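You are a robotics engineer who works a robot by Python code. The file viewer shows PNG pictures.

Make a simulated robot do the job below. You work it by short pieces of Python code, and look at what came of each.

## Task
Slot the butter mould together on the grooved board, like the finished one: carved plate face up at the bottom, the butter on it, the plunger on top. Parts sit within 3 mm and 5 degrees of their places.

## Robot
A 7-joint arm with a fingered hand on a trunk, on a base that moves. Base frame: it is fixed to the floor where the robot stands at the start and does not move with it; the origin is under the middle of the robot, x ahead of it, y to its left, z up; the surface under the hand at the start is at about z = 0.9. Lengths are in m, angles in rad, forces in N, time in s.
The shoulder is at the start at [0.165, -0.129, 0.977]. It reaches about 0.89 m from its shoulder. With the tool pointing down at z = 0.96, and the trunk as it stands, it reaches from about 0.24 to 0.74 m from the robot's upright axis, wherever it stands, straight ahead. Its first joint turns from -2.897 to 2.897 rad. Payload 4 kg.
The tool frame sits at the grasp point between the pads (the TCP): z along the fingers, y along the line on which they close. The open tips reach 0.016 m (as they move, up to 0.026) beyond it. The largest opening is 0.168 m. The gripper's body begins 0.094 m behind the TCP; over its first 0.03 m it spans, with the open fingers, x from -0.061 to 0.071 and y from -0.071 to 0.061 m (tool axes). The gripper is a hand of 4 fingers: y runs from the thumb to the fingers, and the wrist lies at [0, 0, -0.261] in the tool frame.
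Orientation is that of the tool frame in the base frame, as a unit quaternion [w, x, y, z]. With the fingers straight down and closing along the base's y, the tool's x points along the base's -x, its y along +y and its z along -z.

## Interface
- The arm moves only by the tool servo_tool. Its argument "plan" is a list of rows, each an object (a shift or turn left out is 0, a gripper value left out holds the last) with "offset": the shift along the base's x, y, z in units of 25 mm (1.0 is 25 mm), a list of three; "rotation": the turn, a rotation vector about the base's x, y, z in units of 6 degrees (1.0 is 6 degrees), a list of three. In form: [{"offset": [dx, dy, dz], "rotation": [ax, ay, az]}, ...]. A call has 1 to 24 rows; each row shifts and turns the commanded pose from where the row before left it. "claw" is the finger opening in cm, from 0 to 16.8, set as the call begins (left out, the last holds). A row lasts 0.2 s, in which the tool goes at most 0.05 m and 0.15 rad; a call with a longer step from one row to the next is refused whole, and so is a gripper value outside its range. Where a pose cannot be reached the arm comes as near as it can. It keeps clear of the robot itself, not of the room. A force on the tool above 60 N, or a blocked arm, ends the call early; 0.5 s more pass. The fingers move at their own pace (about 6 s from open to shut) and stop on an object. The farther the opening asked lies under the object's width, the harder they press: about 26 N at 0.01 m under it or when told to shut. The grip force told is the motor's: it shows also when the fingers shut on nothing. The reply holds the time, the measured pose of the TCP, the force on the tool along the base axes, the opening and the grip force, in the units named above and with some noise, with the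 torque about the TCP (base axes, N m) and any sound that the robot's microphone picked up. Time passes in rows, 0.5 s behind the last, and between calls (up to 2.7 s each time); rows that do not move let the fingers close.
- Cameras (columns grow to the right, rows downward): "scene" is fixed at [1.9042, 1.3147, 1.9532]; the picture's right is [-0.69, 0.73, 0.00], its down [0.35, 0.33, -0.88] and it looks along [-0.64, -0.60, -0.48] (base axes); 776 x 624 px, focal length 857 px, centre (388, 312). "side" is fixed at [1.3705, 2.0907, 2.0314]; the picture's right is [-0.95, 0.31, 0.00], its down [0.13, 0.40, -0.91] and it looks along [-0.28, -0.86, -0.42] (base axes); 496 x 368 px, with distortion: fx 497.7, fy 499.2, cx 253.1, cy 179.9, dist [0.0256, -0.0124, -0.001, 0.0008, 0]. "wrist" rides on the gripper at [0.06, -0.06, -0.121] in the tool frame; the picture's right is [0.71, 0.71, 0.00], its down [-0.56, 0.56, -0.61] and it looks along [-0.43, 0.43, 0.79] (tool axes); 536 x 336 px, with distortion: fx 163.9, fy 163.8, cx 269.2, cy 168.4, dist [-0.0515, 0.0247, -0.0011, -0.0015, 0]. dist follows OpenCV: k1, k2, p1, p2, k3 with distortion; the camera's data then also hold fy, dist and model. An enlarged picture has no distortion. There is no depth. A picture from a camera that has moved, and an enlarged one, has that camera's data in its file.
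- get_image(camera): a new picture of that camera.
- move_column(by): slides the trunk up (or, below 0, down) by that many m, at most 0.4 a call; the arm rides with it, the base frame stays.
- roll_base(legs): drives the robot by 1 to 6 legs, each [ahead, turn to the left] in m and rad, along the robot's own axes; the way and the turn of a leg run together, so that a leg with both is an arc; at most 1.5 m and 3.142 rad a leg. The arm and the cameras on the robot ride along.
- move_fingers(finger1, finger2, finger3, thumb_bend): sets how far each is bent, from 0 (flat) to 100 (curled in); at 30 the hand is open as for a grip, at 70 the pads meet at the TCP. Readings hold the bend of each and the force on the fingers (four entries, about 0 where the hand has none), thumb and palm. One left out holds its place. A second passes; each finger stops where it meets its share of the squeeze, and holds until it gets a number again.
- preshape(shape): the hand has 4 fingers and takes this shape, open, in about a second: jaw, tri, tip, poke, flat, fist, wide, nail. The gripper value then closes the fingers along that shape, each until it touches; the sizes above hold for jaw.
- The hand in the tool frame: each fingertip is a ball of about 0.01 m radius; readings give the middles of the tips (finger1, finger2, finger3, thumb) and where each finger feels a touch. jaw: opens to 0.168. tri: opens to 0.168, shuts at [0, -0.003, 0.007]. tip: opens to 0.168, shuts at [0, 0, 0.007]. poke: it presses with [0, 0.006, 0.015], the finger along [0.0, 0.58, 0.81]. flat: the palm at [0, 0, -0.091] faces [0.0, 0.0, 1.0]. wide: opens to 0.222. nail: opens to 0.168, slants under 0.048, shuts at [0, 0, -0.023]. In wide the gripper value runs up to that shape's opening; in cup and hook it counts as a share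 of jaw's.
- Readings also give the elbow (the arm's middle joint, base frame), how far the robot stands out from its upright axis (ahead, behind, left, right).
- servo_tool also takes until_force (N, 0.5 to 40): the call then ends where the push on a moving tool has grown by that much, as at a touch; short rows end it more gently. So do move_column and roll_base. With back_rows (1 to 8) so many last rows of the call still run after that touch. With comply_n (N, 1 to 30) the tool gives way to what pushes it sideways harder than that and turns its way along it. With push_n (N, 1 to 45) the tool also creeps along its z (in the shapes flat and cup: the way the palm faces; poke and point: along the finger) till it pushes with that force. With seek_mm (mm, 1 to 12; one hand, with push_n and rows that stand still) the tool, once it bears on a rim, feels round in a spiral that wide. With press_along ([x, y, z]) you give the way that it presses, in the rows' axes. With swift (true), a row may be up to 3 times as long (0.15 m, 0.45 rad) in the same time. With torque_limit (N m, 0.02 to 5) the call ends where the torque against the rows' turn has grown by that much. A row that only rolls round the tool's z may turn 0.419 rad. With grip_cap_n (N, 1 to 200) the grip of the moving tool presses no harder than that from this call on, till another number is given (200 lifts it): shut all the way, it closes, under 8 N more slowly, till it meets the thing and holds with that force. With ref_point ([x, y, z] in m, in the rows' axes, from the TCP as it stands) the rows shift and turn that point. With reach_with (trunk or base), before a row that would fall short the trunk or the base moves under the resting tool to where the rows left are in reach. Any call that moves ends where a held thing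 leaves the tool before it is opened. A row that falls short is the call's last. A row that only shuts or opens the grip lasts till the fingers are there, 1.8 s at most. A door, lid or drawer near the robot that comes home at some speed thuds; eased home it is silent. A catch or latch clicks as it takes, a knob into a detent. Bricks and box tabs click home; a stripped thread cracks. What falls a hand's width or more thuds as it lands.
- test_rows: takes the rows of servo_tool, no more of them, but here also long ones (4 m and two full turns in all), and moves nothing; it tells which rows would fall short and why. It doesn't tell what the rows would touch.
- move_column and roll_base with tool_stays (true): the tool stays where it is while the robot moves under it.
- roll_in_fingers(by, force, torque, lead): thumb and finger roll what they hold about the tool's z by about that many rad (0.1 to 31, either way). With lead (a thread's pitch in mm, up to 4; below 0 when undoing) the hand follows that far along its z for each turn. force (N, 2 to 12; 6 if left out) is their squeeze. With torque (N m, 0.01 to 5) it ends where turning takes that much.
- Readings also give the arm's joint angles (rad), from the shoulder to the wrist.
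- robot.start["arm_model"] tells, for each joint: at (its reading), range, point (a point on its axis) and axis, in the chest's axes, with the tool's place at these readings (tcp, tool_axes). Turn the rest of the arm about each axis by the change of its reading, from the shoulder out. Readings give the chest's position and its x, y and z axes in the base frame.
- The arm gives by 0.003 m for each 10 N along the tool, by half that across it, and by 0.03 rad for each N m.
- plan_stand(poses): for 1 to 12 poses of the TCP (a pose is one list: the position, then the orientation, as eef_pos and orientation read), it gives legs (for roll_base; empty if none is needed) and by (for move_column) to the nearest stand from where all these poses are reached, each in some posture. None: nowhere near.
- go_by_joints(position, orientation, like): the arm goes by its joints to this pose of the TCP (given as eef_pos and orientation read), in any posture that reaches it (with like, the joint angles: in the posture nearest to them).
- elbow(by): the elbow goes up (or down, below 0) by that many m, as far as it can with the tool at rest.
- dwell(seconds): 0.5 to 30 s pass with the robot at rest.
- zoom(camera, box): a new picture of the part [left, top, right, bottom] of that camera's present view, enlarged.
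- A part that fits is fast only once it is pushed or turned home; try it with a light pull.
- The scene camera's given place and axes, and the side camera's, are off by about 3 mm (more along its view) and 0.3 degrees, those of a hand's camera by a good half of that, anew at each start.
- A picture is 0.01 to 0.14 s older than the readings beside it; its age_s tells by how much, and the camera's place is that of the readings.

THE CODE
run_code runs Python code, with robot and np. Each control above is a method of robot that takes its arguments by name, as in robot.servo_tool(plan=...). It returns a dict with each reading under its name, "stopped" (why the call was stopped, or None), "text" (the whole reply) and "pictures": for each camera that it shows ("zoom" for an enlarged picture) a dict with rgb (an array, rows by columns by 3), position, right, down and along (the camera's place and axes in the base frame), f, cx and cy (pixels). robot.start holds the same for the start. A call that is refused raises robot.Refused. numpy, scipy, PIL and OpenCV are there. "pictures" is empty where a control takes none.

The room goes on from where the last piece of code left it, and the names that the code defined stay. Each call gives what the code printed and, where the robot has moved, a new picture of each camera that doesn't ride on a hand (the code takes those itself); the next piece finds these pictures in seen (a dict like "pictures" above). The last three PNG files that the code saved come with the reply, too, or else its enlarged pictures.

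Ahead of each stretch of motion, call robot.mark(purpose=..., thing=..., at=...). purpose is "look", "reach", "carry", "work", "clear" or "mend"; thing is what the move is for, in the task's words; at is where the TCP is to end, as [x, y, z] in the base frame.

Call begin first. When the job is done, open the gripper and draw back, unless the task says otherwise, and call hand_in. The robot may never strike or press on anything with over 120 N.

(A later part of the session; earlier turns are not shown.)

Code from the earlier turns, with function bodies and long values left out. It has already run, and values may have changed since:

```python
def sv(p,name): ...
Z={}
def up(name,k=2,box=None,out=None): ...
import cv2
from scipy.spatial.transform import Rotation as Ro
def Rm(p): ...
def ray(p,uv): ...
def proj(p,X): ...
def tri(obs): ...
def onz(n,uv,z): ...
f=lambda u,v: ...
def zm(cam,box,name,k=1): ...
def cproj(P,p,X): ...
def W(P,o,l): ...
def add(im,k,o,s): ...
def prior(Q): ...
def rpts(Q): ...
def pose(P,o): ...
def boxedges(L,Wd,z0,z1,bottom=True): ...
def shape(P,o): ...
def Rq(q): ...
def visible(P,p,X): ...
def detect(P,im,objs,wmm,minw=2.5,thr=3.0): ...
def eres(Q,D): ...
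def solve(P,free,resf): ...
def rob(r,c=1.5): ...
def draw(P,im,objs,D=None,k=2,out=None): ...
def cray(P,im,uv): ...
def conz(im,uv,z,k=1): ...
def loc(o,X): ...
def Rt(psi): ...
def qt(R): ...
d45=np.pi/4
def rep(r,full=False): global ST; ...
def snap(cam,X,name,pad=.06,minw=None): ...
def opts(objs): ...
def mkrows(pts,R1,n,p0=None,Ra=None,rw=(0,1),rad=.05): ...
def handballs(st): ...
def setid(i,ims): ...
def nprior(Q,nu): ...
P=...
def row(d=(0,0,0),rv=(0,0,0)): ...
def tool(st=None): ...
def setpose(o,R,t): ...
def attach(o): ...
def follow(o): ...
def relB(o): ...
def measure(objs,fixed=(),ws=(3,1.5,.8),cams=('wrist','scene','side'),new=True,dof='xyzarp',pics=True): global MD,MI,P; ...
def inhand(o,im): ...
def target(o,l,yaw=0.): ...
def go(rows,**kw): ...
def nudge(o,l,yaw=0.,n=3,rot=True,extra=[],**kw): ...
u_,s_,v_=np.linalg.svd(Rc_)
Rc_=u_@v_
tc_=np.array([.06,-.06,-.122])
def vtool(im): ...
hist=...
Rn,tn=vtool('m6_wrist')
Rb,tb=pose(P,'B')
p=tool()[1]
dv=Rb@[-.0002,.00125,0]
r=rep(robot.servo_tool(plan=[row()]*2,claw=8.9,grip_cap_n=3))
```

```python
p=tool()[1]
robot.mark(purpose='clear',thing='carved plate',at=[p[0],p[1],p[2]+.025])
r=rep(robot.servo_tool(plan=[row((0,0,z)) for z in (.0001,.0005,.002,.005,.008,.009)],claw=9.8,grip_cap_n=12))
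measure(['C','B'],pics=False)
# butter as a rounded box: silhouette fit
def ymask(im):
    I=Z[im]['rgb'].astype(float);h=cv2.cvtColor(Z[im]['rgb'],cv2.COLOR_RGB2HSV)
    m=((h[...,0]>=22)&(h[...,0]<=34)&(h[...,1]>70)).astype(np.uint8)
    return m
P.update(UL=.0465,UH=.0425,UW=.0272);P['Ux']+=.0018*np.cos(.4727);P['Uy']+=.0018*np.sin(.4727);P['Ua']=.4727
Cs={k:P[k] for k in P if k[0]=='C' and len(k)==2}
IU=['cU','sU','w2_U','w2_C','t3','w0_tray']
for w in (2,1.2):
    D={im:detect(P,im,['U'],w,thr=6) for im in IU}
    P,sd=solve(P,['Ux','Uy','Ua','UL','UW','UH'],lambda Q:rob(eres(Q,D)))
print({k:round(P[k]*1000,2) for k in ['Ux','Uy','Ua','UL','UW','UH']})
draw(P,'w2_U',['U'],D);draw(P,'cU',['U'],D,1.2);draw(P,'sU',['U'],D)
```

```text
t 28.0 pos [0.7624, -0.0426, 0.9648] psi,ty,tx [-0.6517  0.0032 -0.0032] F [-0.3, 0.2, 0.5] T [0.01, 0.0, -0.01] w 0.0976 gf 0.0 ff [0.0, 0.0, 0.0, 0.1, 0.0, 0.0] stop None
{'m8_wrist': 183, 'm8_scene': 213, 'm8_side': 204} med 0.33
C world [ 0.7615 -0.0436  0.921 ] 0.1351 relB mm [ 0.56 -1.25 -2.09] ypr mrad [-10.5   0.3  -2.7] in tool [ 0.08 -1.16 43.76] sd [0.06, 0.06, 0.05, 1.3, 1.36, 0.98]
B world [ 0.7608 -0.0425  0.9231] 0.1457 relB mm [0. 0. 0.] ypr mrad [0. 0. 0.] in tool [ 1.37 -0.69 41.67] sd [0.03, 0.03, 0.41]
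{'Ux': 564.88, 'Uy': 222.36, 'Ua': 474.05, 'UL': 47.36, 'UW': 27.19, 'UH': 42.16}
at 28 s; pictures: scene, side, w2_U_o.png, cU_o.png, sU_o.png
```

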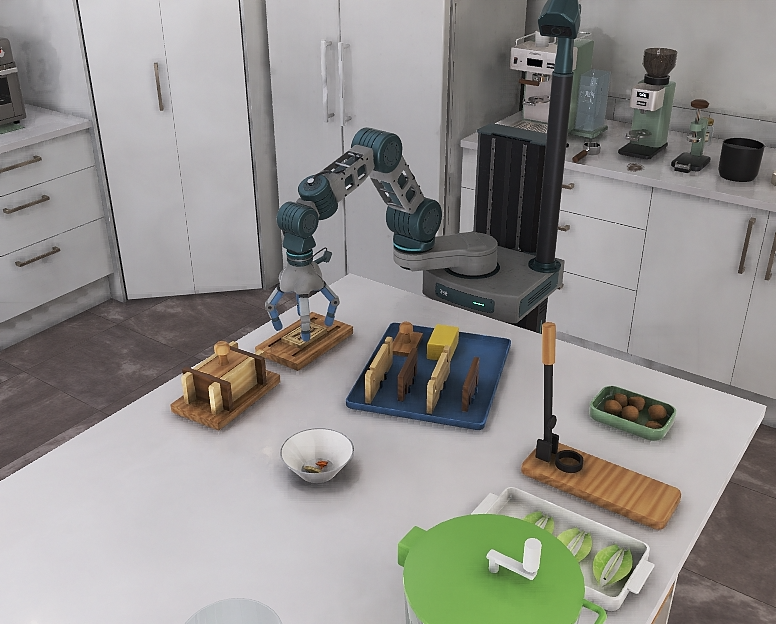

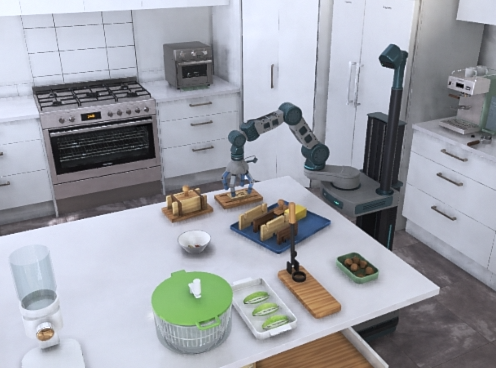

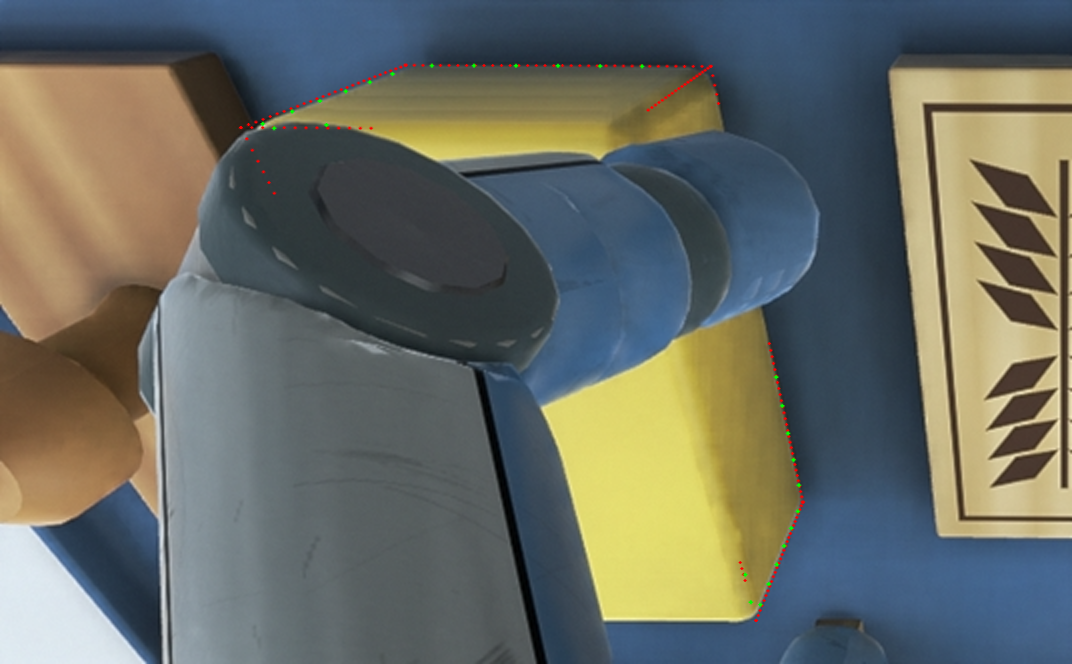

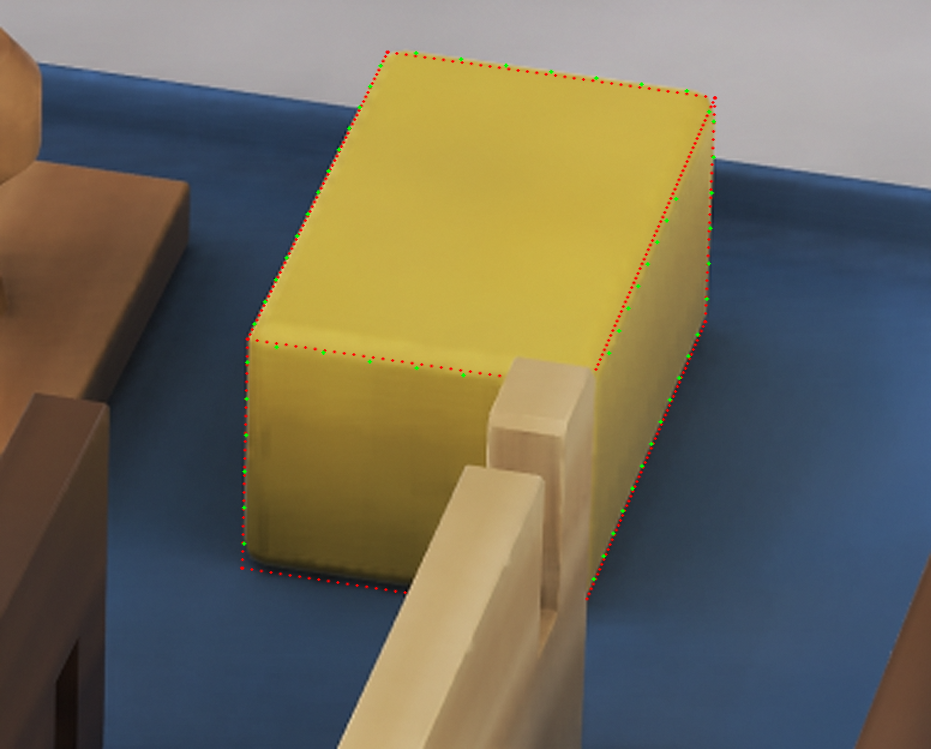

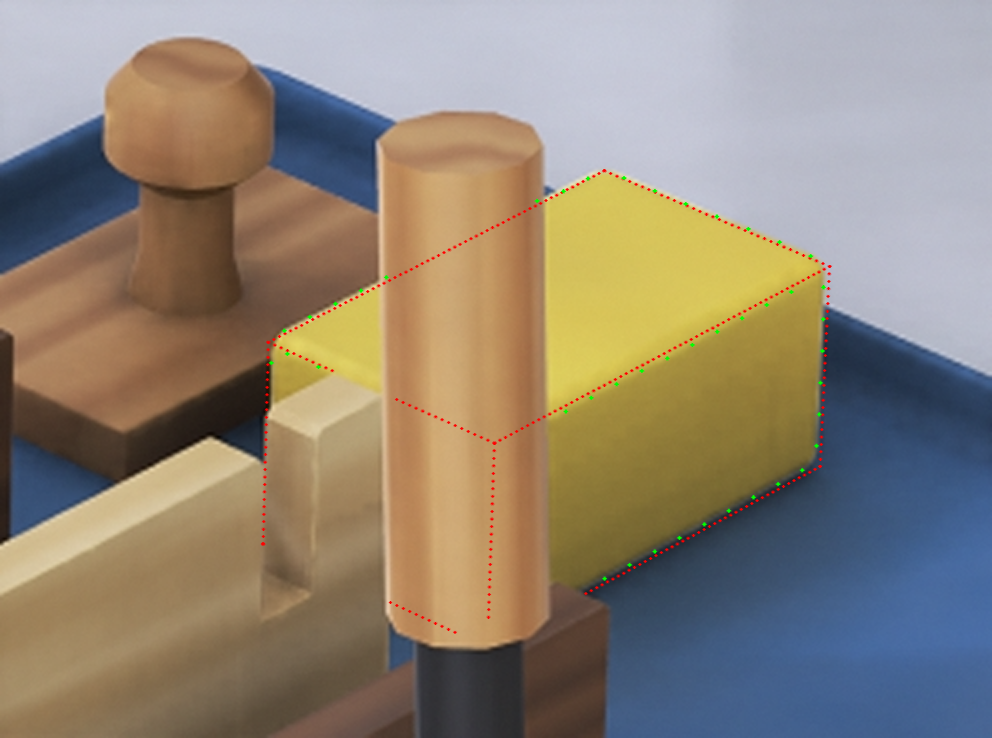

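```python
Rb,tb=pose(P,'B')
def bp(*l): return np.array(l,float)@pose(P,'B')[0].T+pose(P,'B')[1]
for nm,u in (('wn',-.05),('wf',.05)):
    snap('wrist',bp((u-.015,-.046,0),(u+.015,.046,0),(u+.015,-.046,0),(u-.015,.046,0)),nm,.02);Z[nm]['id']='n8';draw(P,nm,['B','C'])
snap('scene',bp((.03,-.046,0),(.07,.046,0),(.07,-.046,0),(.03,.046,0)),'c2',0);up('c2',1.4)
```

```text
at 28 s; pictures: wn_o.png, wf_o.png, c2.png
```

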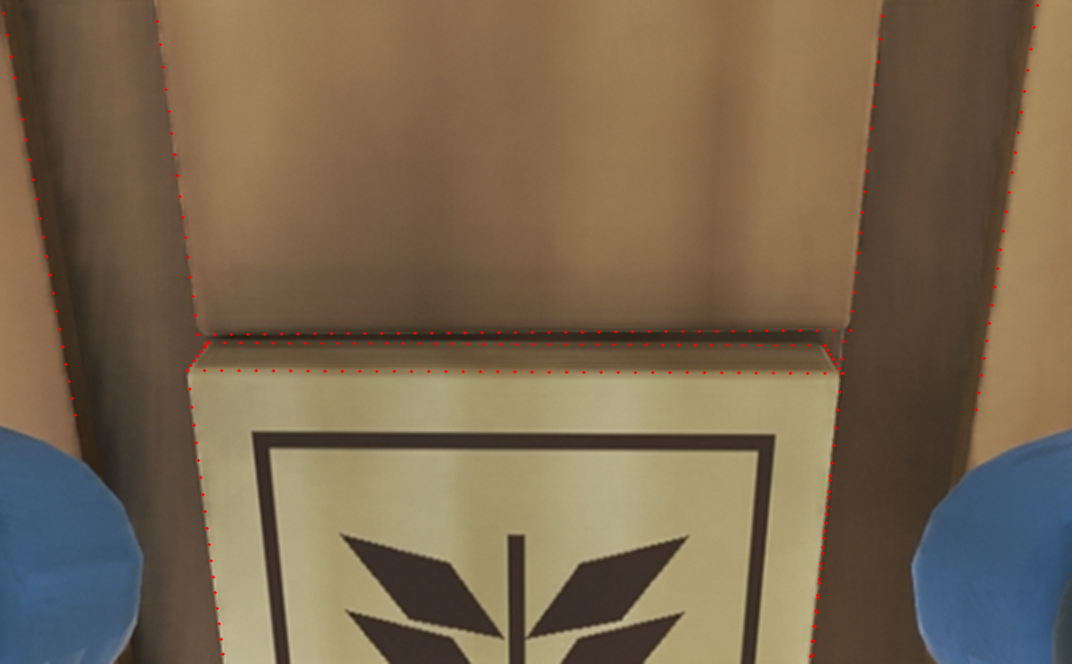

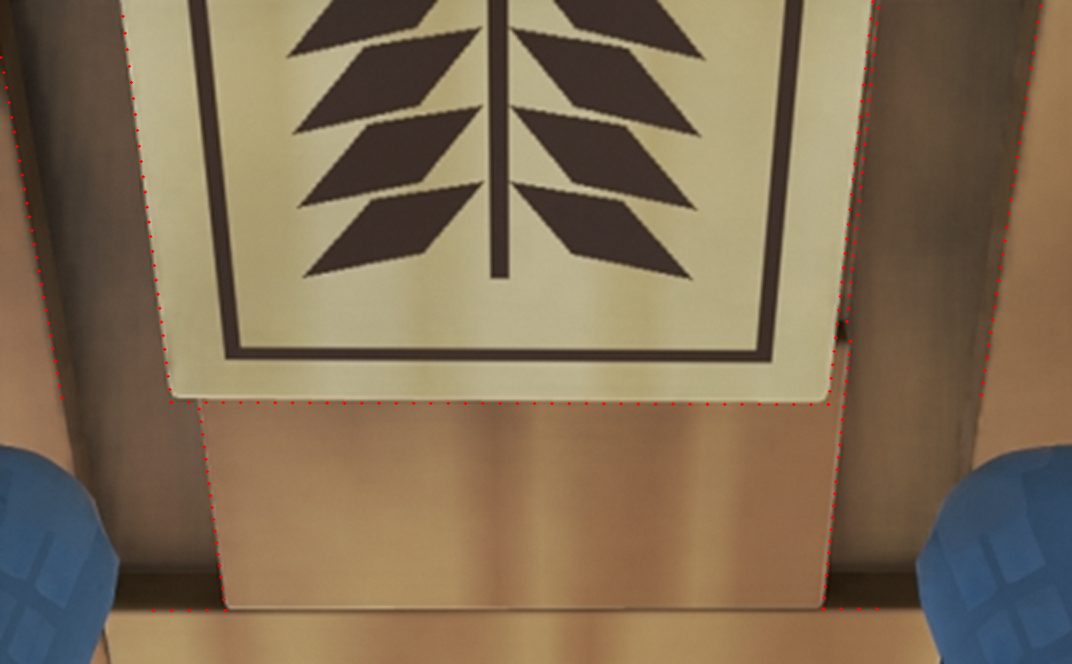

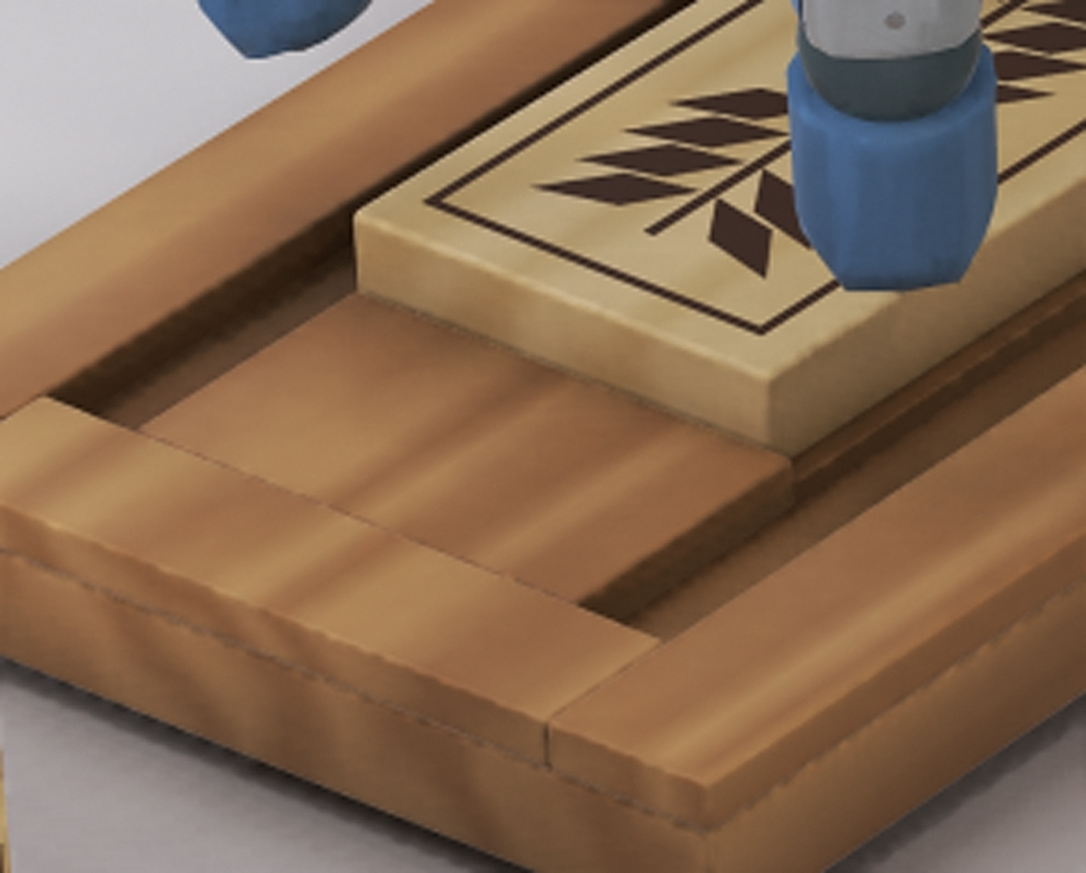

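```python
p=tool()[1];t1=np.array([P['Ux'],P['Uy']+.0005,.943]);R1=Rt(P['Ua']-d45)
robot.mark(purpose='reach',thing='butter',at=list(t1))
r=go(mkrows([[p[0],p[1],1.025],[t1[0],t1[1],1.025],t1],R1,19,rw=(.1,.75),rad=[.05,.035]))
print(t1,P['Ua']-d45)
measure(['U'],dof='xya')
```

```text
max step 0.033 m 0.038 rad
t 32.1 pos [0.565, 0.2237, 0.9423] psi,ty,tx [-0.3053  0.0059  0.0009] F [0.4, 0.3, 0.3] T [-0.02, -0.01, 0.02] w 0.0976 gf 0.1 ff [0.0, 0.0, 0.0, 0.0, 0.0, 0.0] stop None
[0.56487634 0.22286442 0.943     ] -0.3113498561545618
{'m9_wrist': 55, 'm9_scene': 33, 'm9_side': 27} med 0.47
U world [0.5644 0.2218 0.9061] 0.4754 relB mm [-155.97  289.92  -17.06] ypr mrad [329.7   0.    0. ] in tool [-0.19 -2.01 36.23] sd [0.23, 0.17, 2.77]
at 32 s; pictures: scene, side, wrist_o.png, scene_o.png, side_o.png
```

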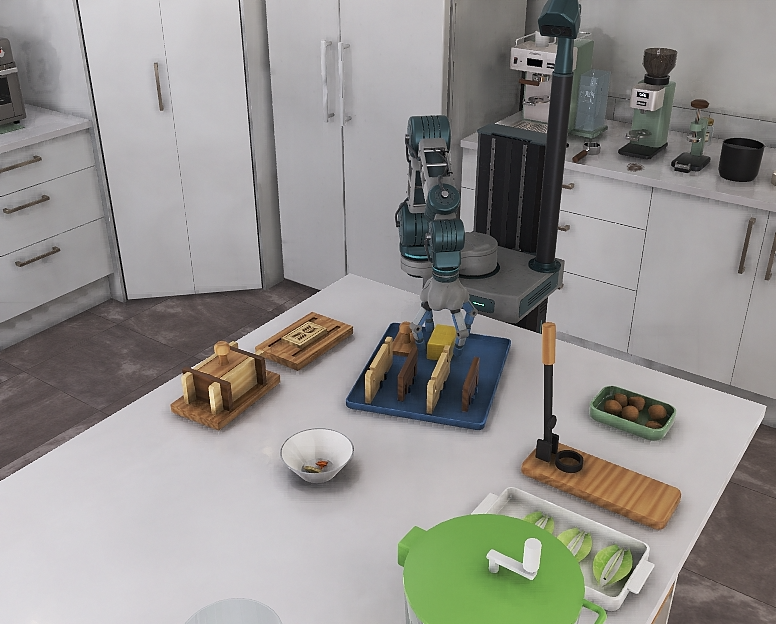

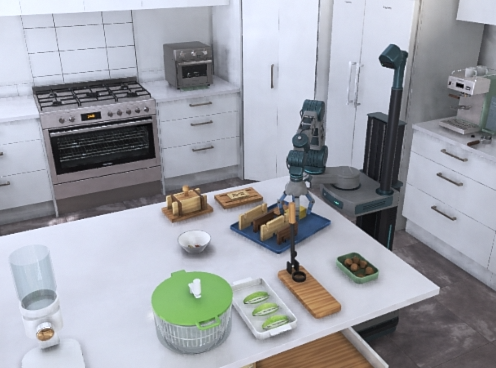

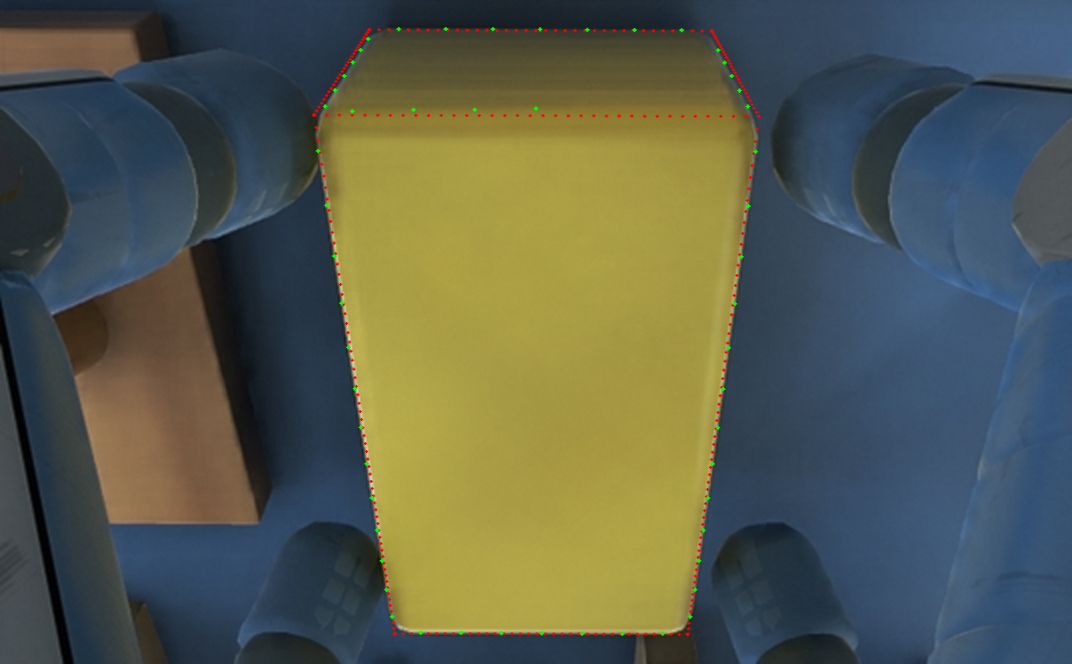

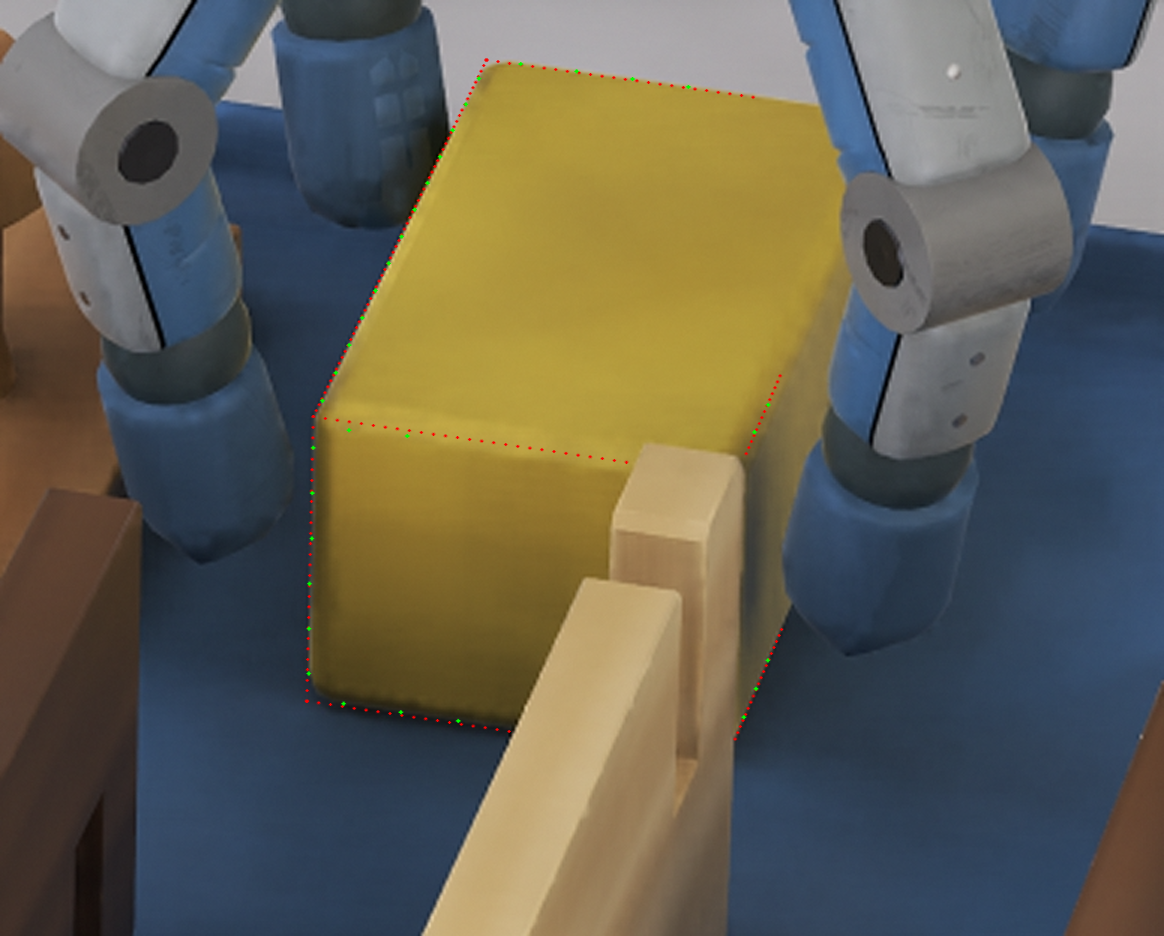

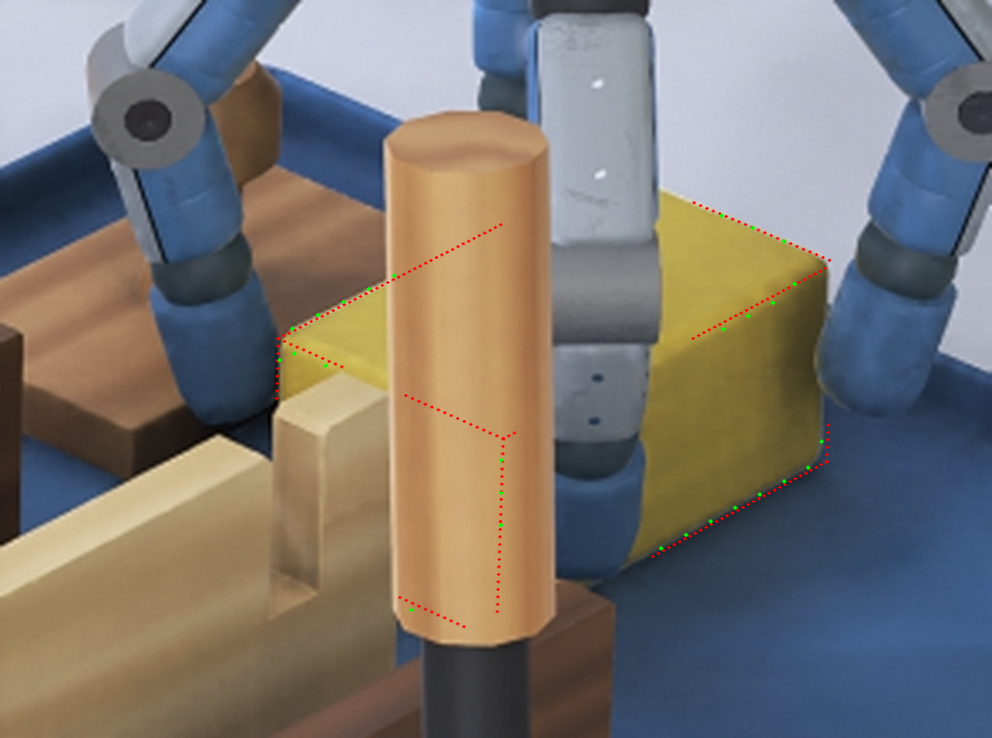

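```python
r=rep(robot.servo_tool(plan=[row()]*4,claw=7.2,grip_cap_n=9));print(r.get('touch'))
ff=np.array(r['finger forces'])[[0,1,2,4]]
assert ff.min()>3
measure(['U'],dof='xya',pics=False);attach('U')
R1,t1=target('U',(0,0,.0089+.005));p=tool()[1];t1[1]-=.001;print(t1)
robot.mark(purpose='carry',thing='butter',at=[t1[0],t1[1],t1[2]-.005])
r=go(mkrows([[p[0],p[1],1.045],[t1[0],t1[1],1.045],t1],R1,22,rw=(.2,.85),rad=[.035,.045]))
follow('U');measure(['U'],['B','C'])
```

```text
t 33.5 pos [0.5648, 0.2255, 0.9418] psi,ty,tx [-0.3053  0.0037  0.0026] F [1.0, -0.9, 0.4] T [-0.02, -0.01, -0.03] w 0.0824 gf 9.1 ff [5.7, 4.9, 5.4, 0.1, 5.4, 0.0] stop None
[[0.0449, -0.0051, 0.0058], [-0.0052, 0.0449, 0.0058], [-0.045, 0.0047, 0.006], [0.0049, -0.0456, 0.0062]]
{'m10_wrist': 46, 'm10_scene': 23, 'm10_side': 18} med 0.42
U world [0.5643 0.2227 0.9061] 0.4773 relB mm [-155.92  290.91  -17.06] ypr mrad [331.6   0.    0. ] in tool [-0.46 -2.84 35.73] sd [0.26, 0.19, 3.6]
[ 0.76216762 -0.04101951  0.97276314]
max step 0.030 m 0.032 rad
t 38.4 pos [0.7613, -0.0451, 0.9746] psi,ty,tx [-6.327e-01  6.000e-04 -1.900e-03] F [0.0, -0.4, -1.9] T [0.01, 0.0, 0.01] w 0.0824 gf 8.9 ff [5.7, 5.0, 5.4, 0.1, 5.2, 0.0] stop None
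{'m11_wrist': 155, 'm11_scene': 229, 'm11_side': 234} med 0.34
U world [ 0.761  -0.0434  0.939 ] 0.1649 relB mm [ 0.06 -0.96 15.84] ypr mrad [ 19.2 -10.8   0.7] in tool [ 1.31  1.24 35.63] sd [0.16, 0.25, 0.14, 4.09, 6.9, 4.13]
at 38 s; pictures: scene, side, wrist_o.png, scene_o.png, side_o.png
```

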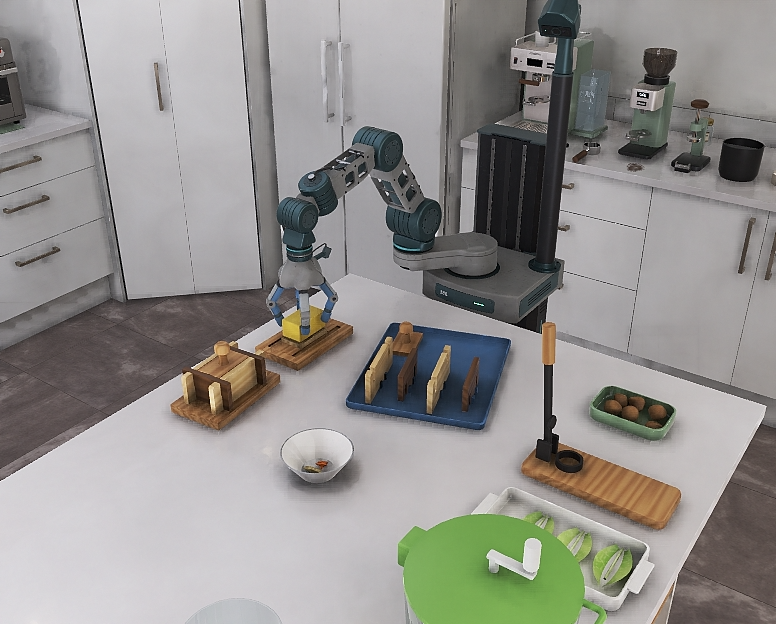

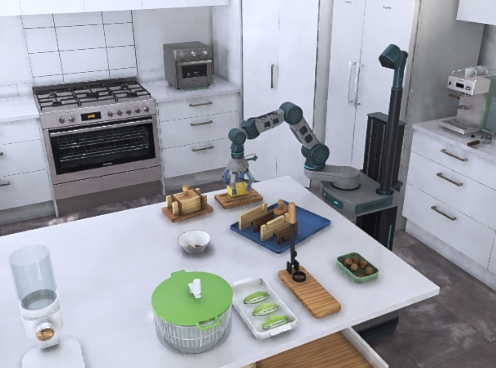

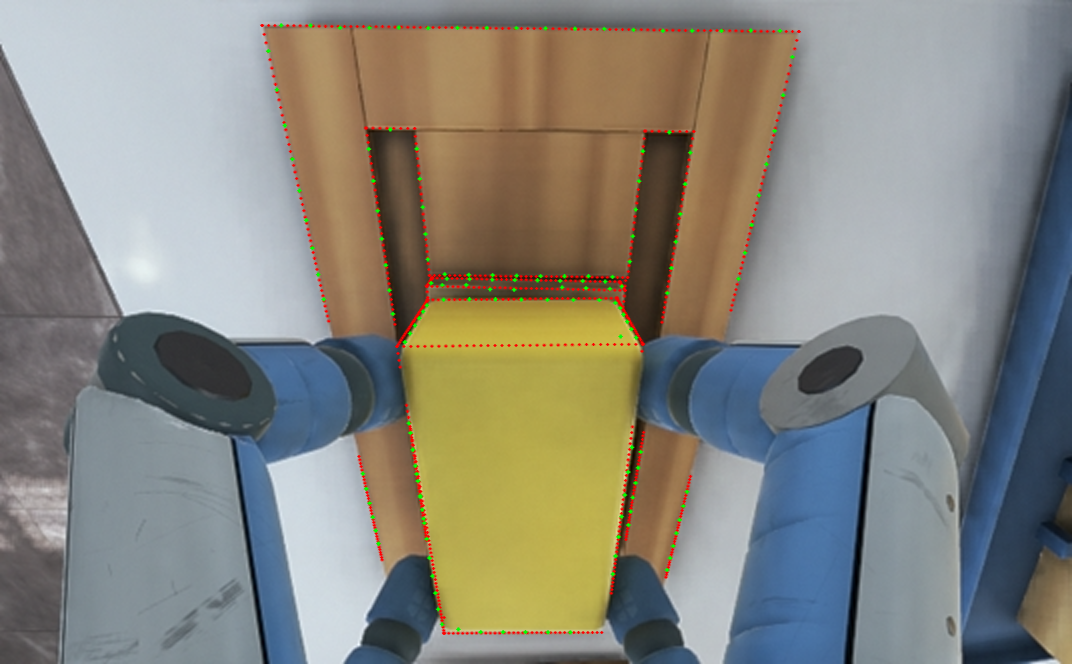

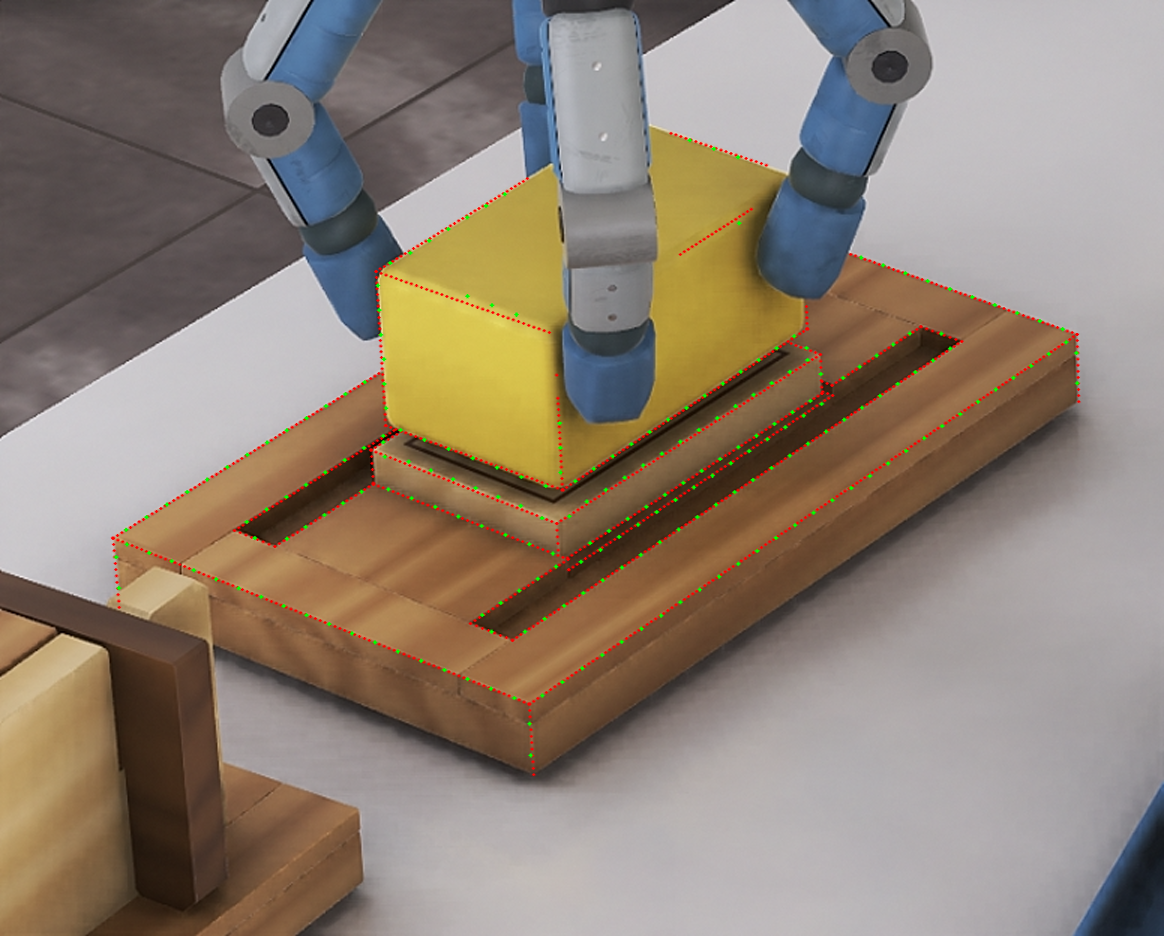

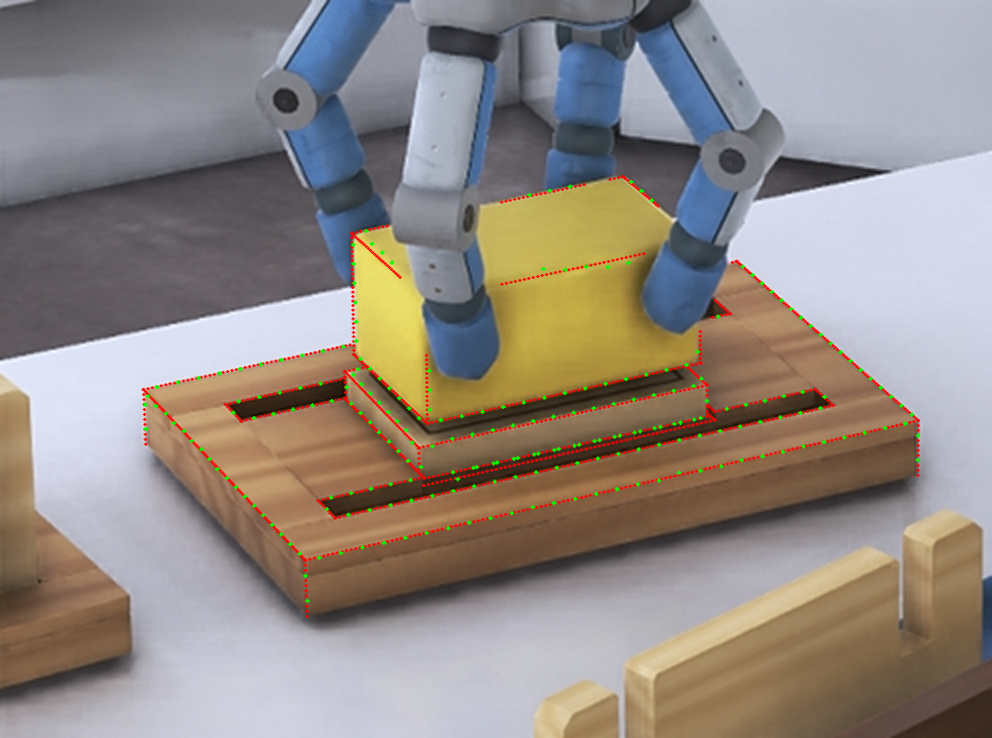

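```python
import re,ast,time
def cmdpose(n=10):
    A=[]
    for k in range(n):
        d=(k+.5)/n*.001-.0005;t=robot.test_rows(plan=[row((d,d,d))])['text']
        A.append(np.array(ast.literal_eval(re.search(r'\[\[.*\]\]',t).group(0)))-d)
    A=np.mean(A,0);x=A[0]-A[2];y=A[1]-A[3];x/=np.linalg.norm(x);y/=np.linalg.norm(y)
    u,s,v=np.linalg.svd(np.c_[x,y,np.cross(x,y)]);R=u@v
    return R,A.mean(0)-R@[0,0,np.mean(ST['fingertips'],0)[2]]
def cmderr():
    R,t=cmdpose();Rn,tn=tool();print('meas-cmd mm',((tn-t)*1000).round(1),'mrad',(Ro.from_matrix(Rn@R.T).as_rotvec()*1000).round(1));return R,t
t0=time.time();cmderr();print(time.time()-t0)
d=Rb@[.0001,.0008,0]
attach('U')
r=rep(robot.servo_tool(plan=[row(d/2+[0,0,-.0022],(0,0,-.009))]*2+[row((0,0,-.0008))]*8,until_force=3))
follow('U');cmderr();measure(['U'],['B','C'],pics=False)
snap('scene',opts(['C','U']),'c2');draw(P,'c2',['B','C','U'],k=1.2)
```

```text
meas-cmd mm [-0.3 -1.7  1.4] mrad [-4.9 -3.4  5.5]
1.204847812652588
t 40.1 pos [0.7607, -0.0436, 0.969] psi,ty,tx [-0.6536  0.0038  0.0013] F [0.5, 0.4, -1.1] T [0.03, 0.04, -0.01] w 0.0825 gf 9.0 ff [5.9, 4.7, 5.4, 0.0, 5.5, 0.0] stop stopped in row 6: the force on the tool changed by as much as was asked; the commanded pose now lies on the row's line, as far along as the tool got
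meas-cmd mm [-0.8 -1.   1. ] mrad [-1.8 -0.2  3. ]
{'m12_wrist': 153, 'm12_scene': 227, 'm12_side': 232} med 0.43
U world [ 0.7611 -0.043   0.9334] 0.1377 relB mm [ 0.25 -0.59 10.24] ypr mrad [ -8.  -20.4 -13.7] in tool [-0.08  0.76 35.63] sd [0.17, 0.26, 0.15, 3.7, 6.38, 4.3]
at 40 s; pictures: scene, side, c2_o.png
```

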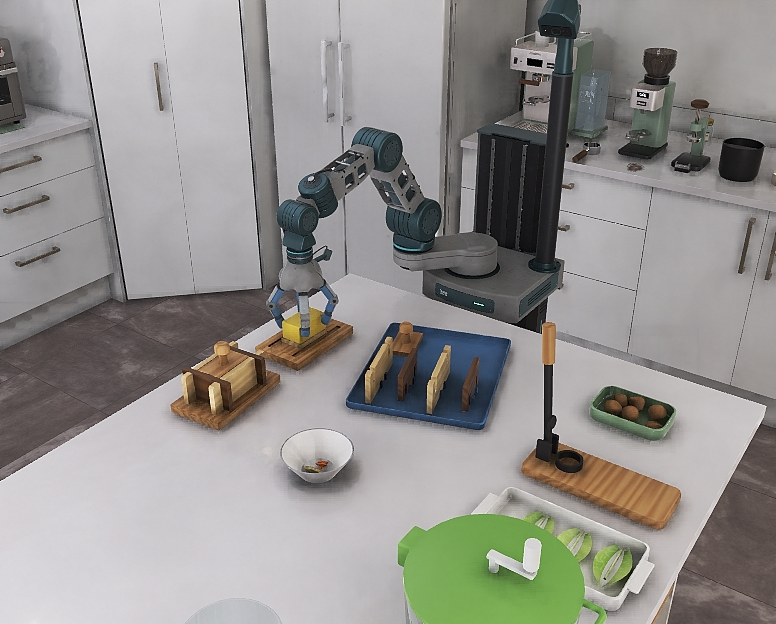

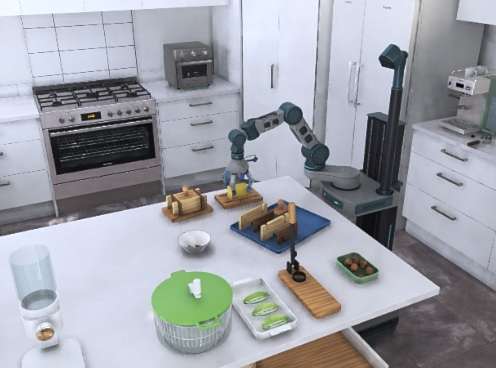

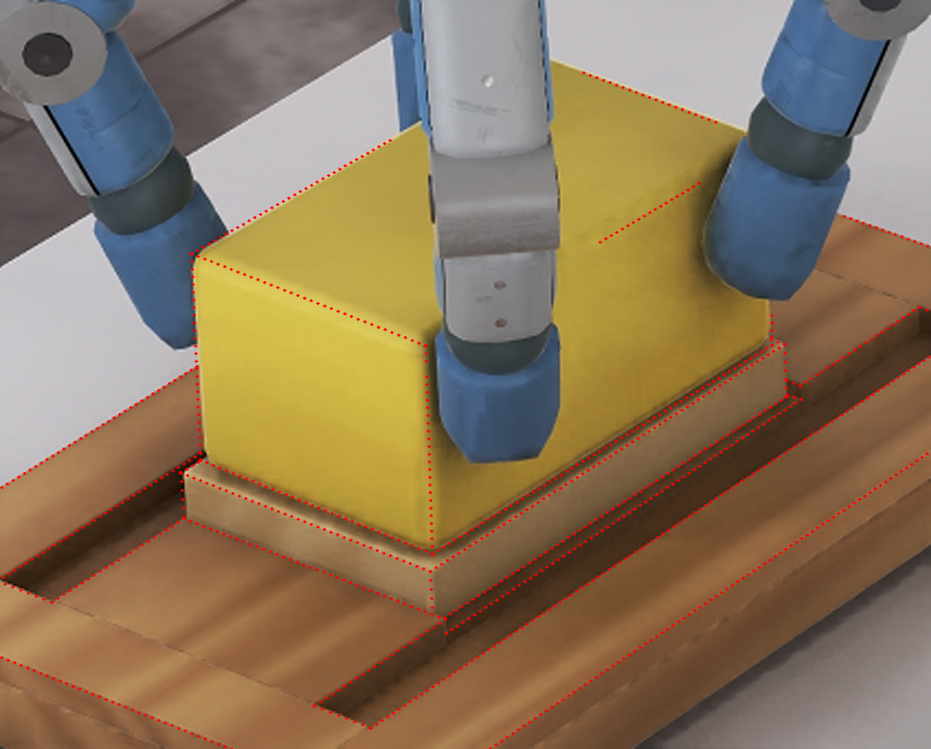

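```python
p=tool()[1]
robot.mark(purpose='clear',thing='butter',at=[p[0],p[1],p[2]+.032])
r=rep(robot.servo_tool(plan=[row((0,0,z)) for z in (-.0008,0,0,.003,.008,.011,.011)],claw=9.9))
P['Uz']=P['zb']+.009-P['zf'];P['Up']=P['Ur']=0.
measure(['U','C','B'])
for h in (.061,.062,.063,.064):
    print(h,[(cproj(P,Z[im],W(P,'F',(a*P['PL'],b*P['PW'],h)))[0]*k-uv).round(0) for im,k,a,b,uv in [('fin1',1.5,1,1,(778,281)),('fin2',1.5,-1,1,(641,308)),('s_fin1',2.4,-1,1,(762,303)),('s_fin1',2.4,-1,-1,(656,211))]])
```

```text
t 42.5 pos [0.761, -0.0421, 1.001] psi,ty,tx [-6.536e-01  1.900e-03  6.000e-04] F [-0.4, 0.8, 0.1] T [-0.02, -0.02, 0.0] w 0.0982 gf 0.1 ff [0.1, 0.0, 0.0, 0.0, 0.0, 0.0] stop None
{'m13_wrist': 213, 'm13_scene': 220, 'm13_side': 227} med 0.35
U world [ 0.7611 -0.0434  0.9332] 0.1343 relB mm [ 0.31 -0.95 10.02] ypr mrad [-11.1   9.5 -24.9] in tool [-1.   -0.89 67.85] sd [0.15, 0.24, 0.15, 3.34, 6.67, 3.77]
C world [ 0.7613 -0.0433  0.9214] 0.1408 relB mm [ 0.5  -0.93 -1.69] ypr mrad [-4.6 -7.  -1.4] in tool [-1.14 -0.73 79.56] sd [0.09, 0.13, 0.11, 2.5, 3.55, 1.99]
B world [ 0.7607 -0.0425  0.9231] 0.1454 relB mm [0. 0. 0.] ypr mrad [0. 0. 0.] in tool [-0.12 -0.44 77.87] sd [0.04, 0.03, 0.43]
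0.061 [array([-5., 31.]), array([ 4., 26.]), array([ 5., 19.]), array([ 9., 19.])]
0.062 [array([-5., 24.]), array([ 4., 20.]), array([ 5., 16.]), array([ 8., 15.])]
0.063 [array([-6., 18.]), array([ 3., 15.]), array([ 5., 12.]), array([ 8., 11.])]
0.064 [array([-7., 12.]), array([3., 9.]), array([5., 8.]), array([8., 8.])]
at 42 s; pictures: scene, side, wrist_o.png, scene_o.png, side_o.png
```

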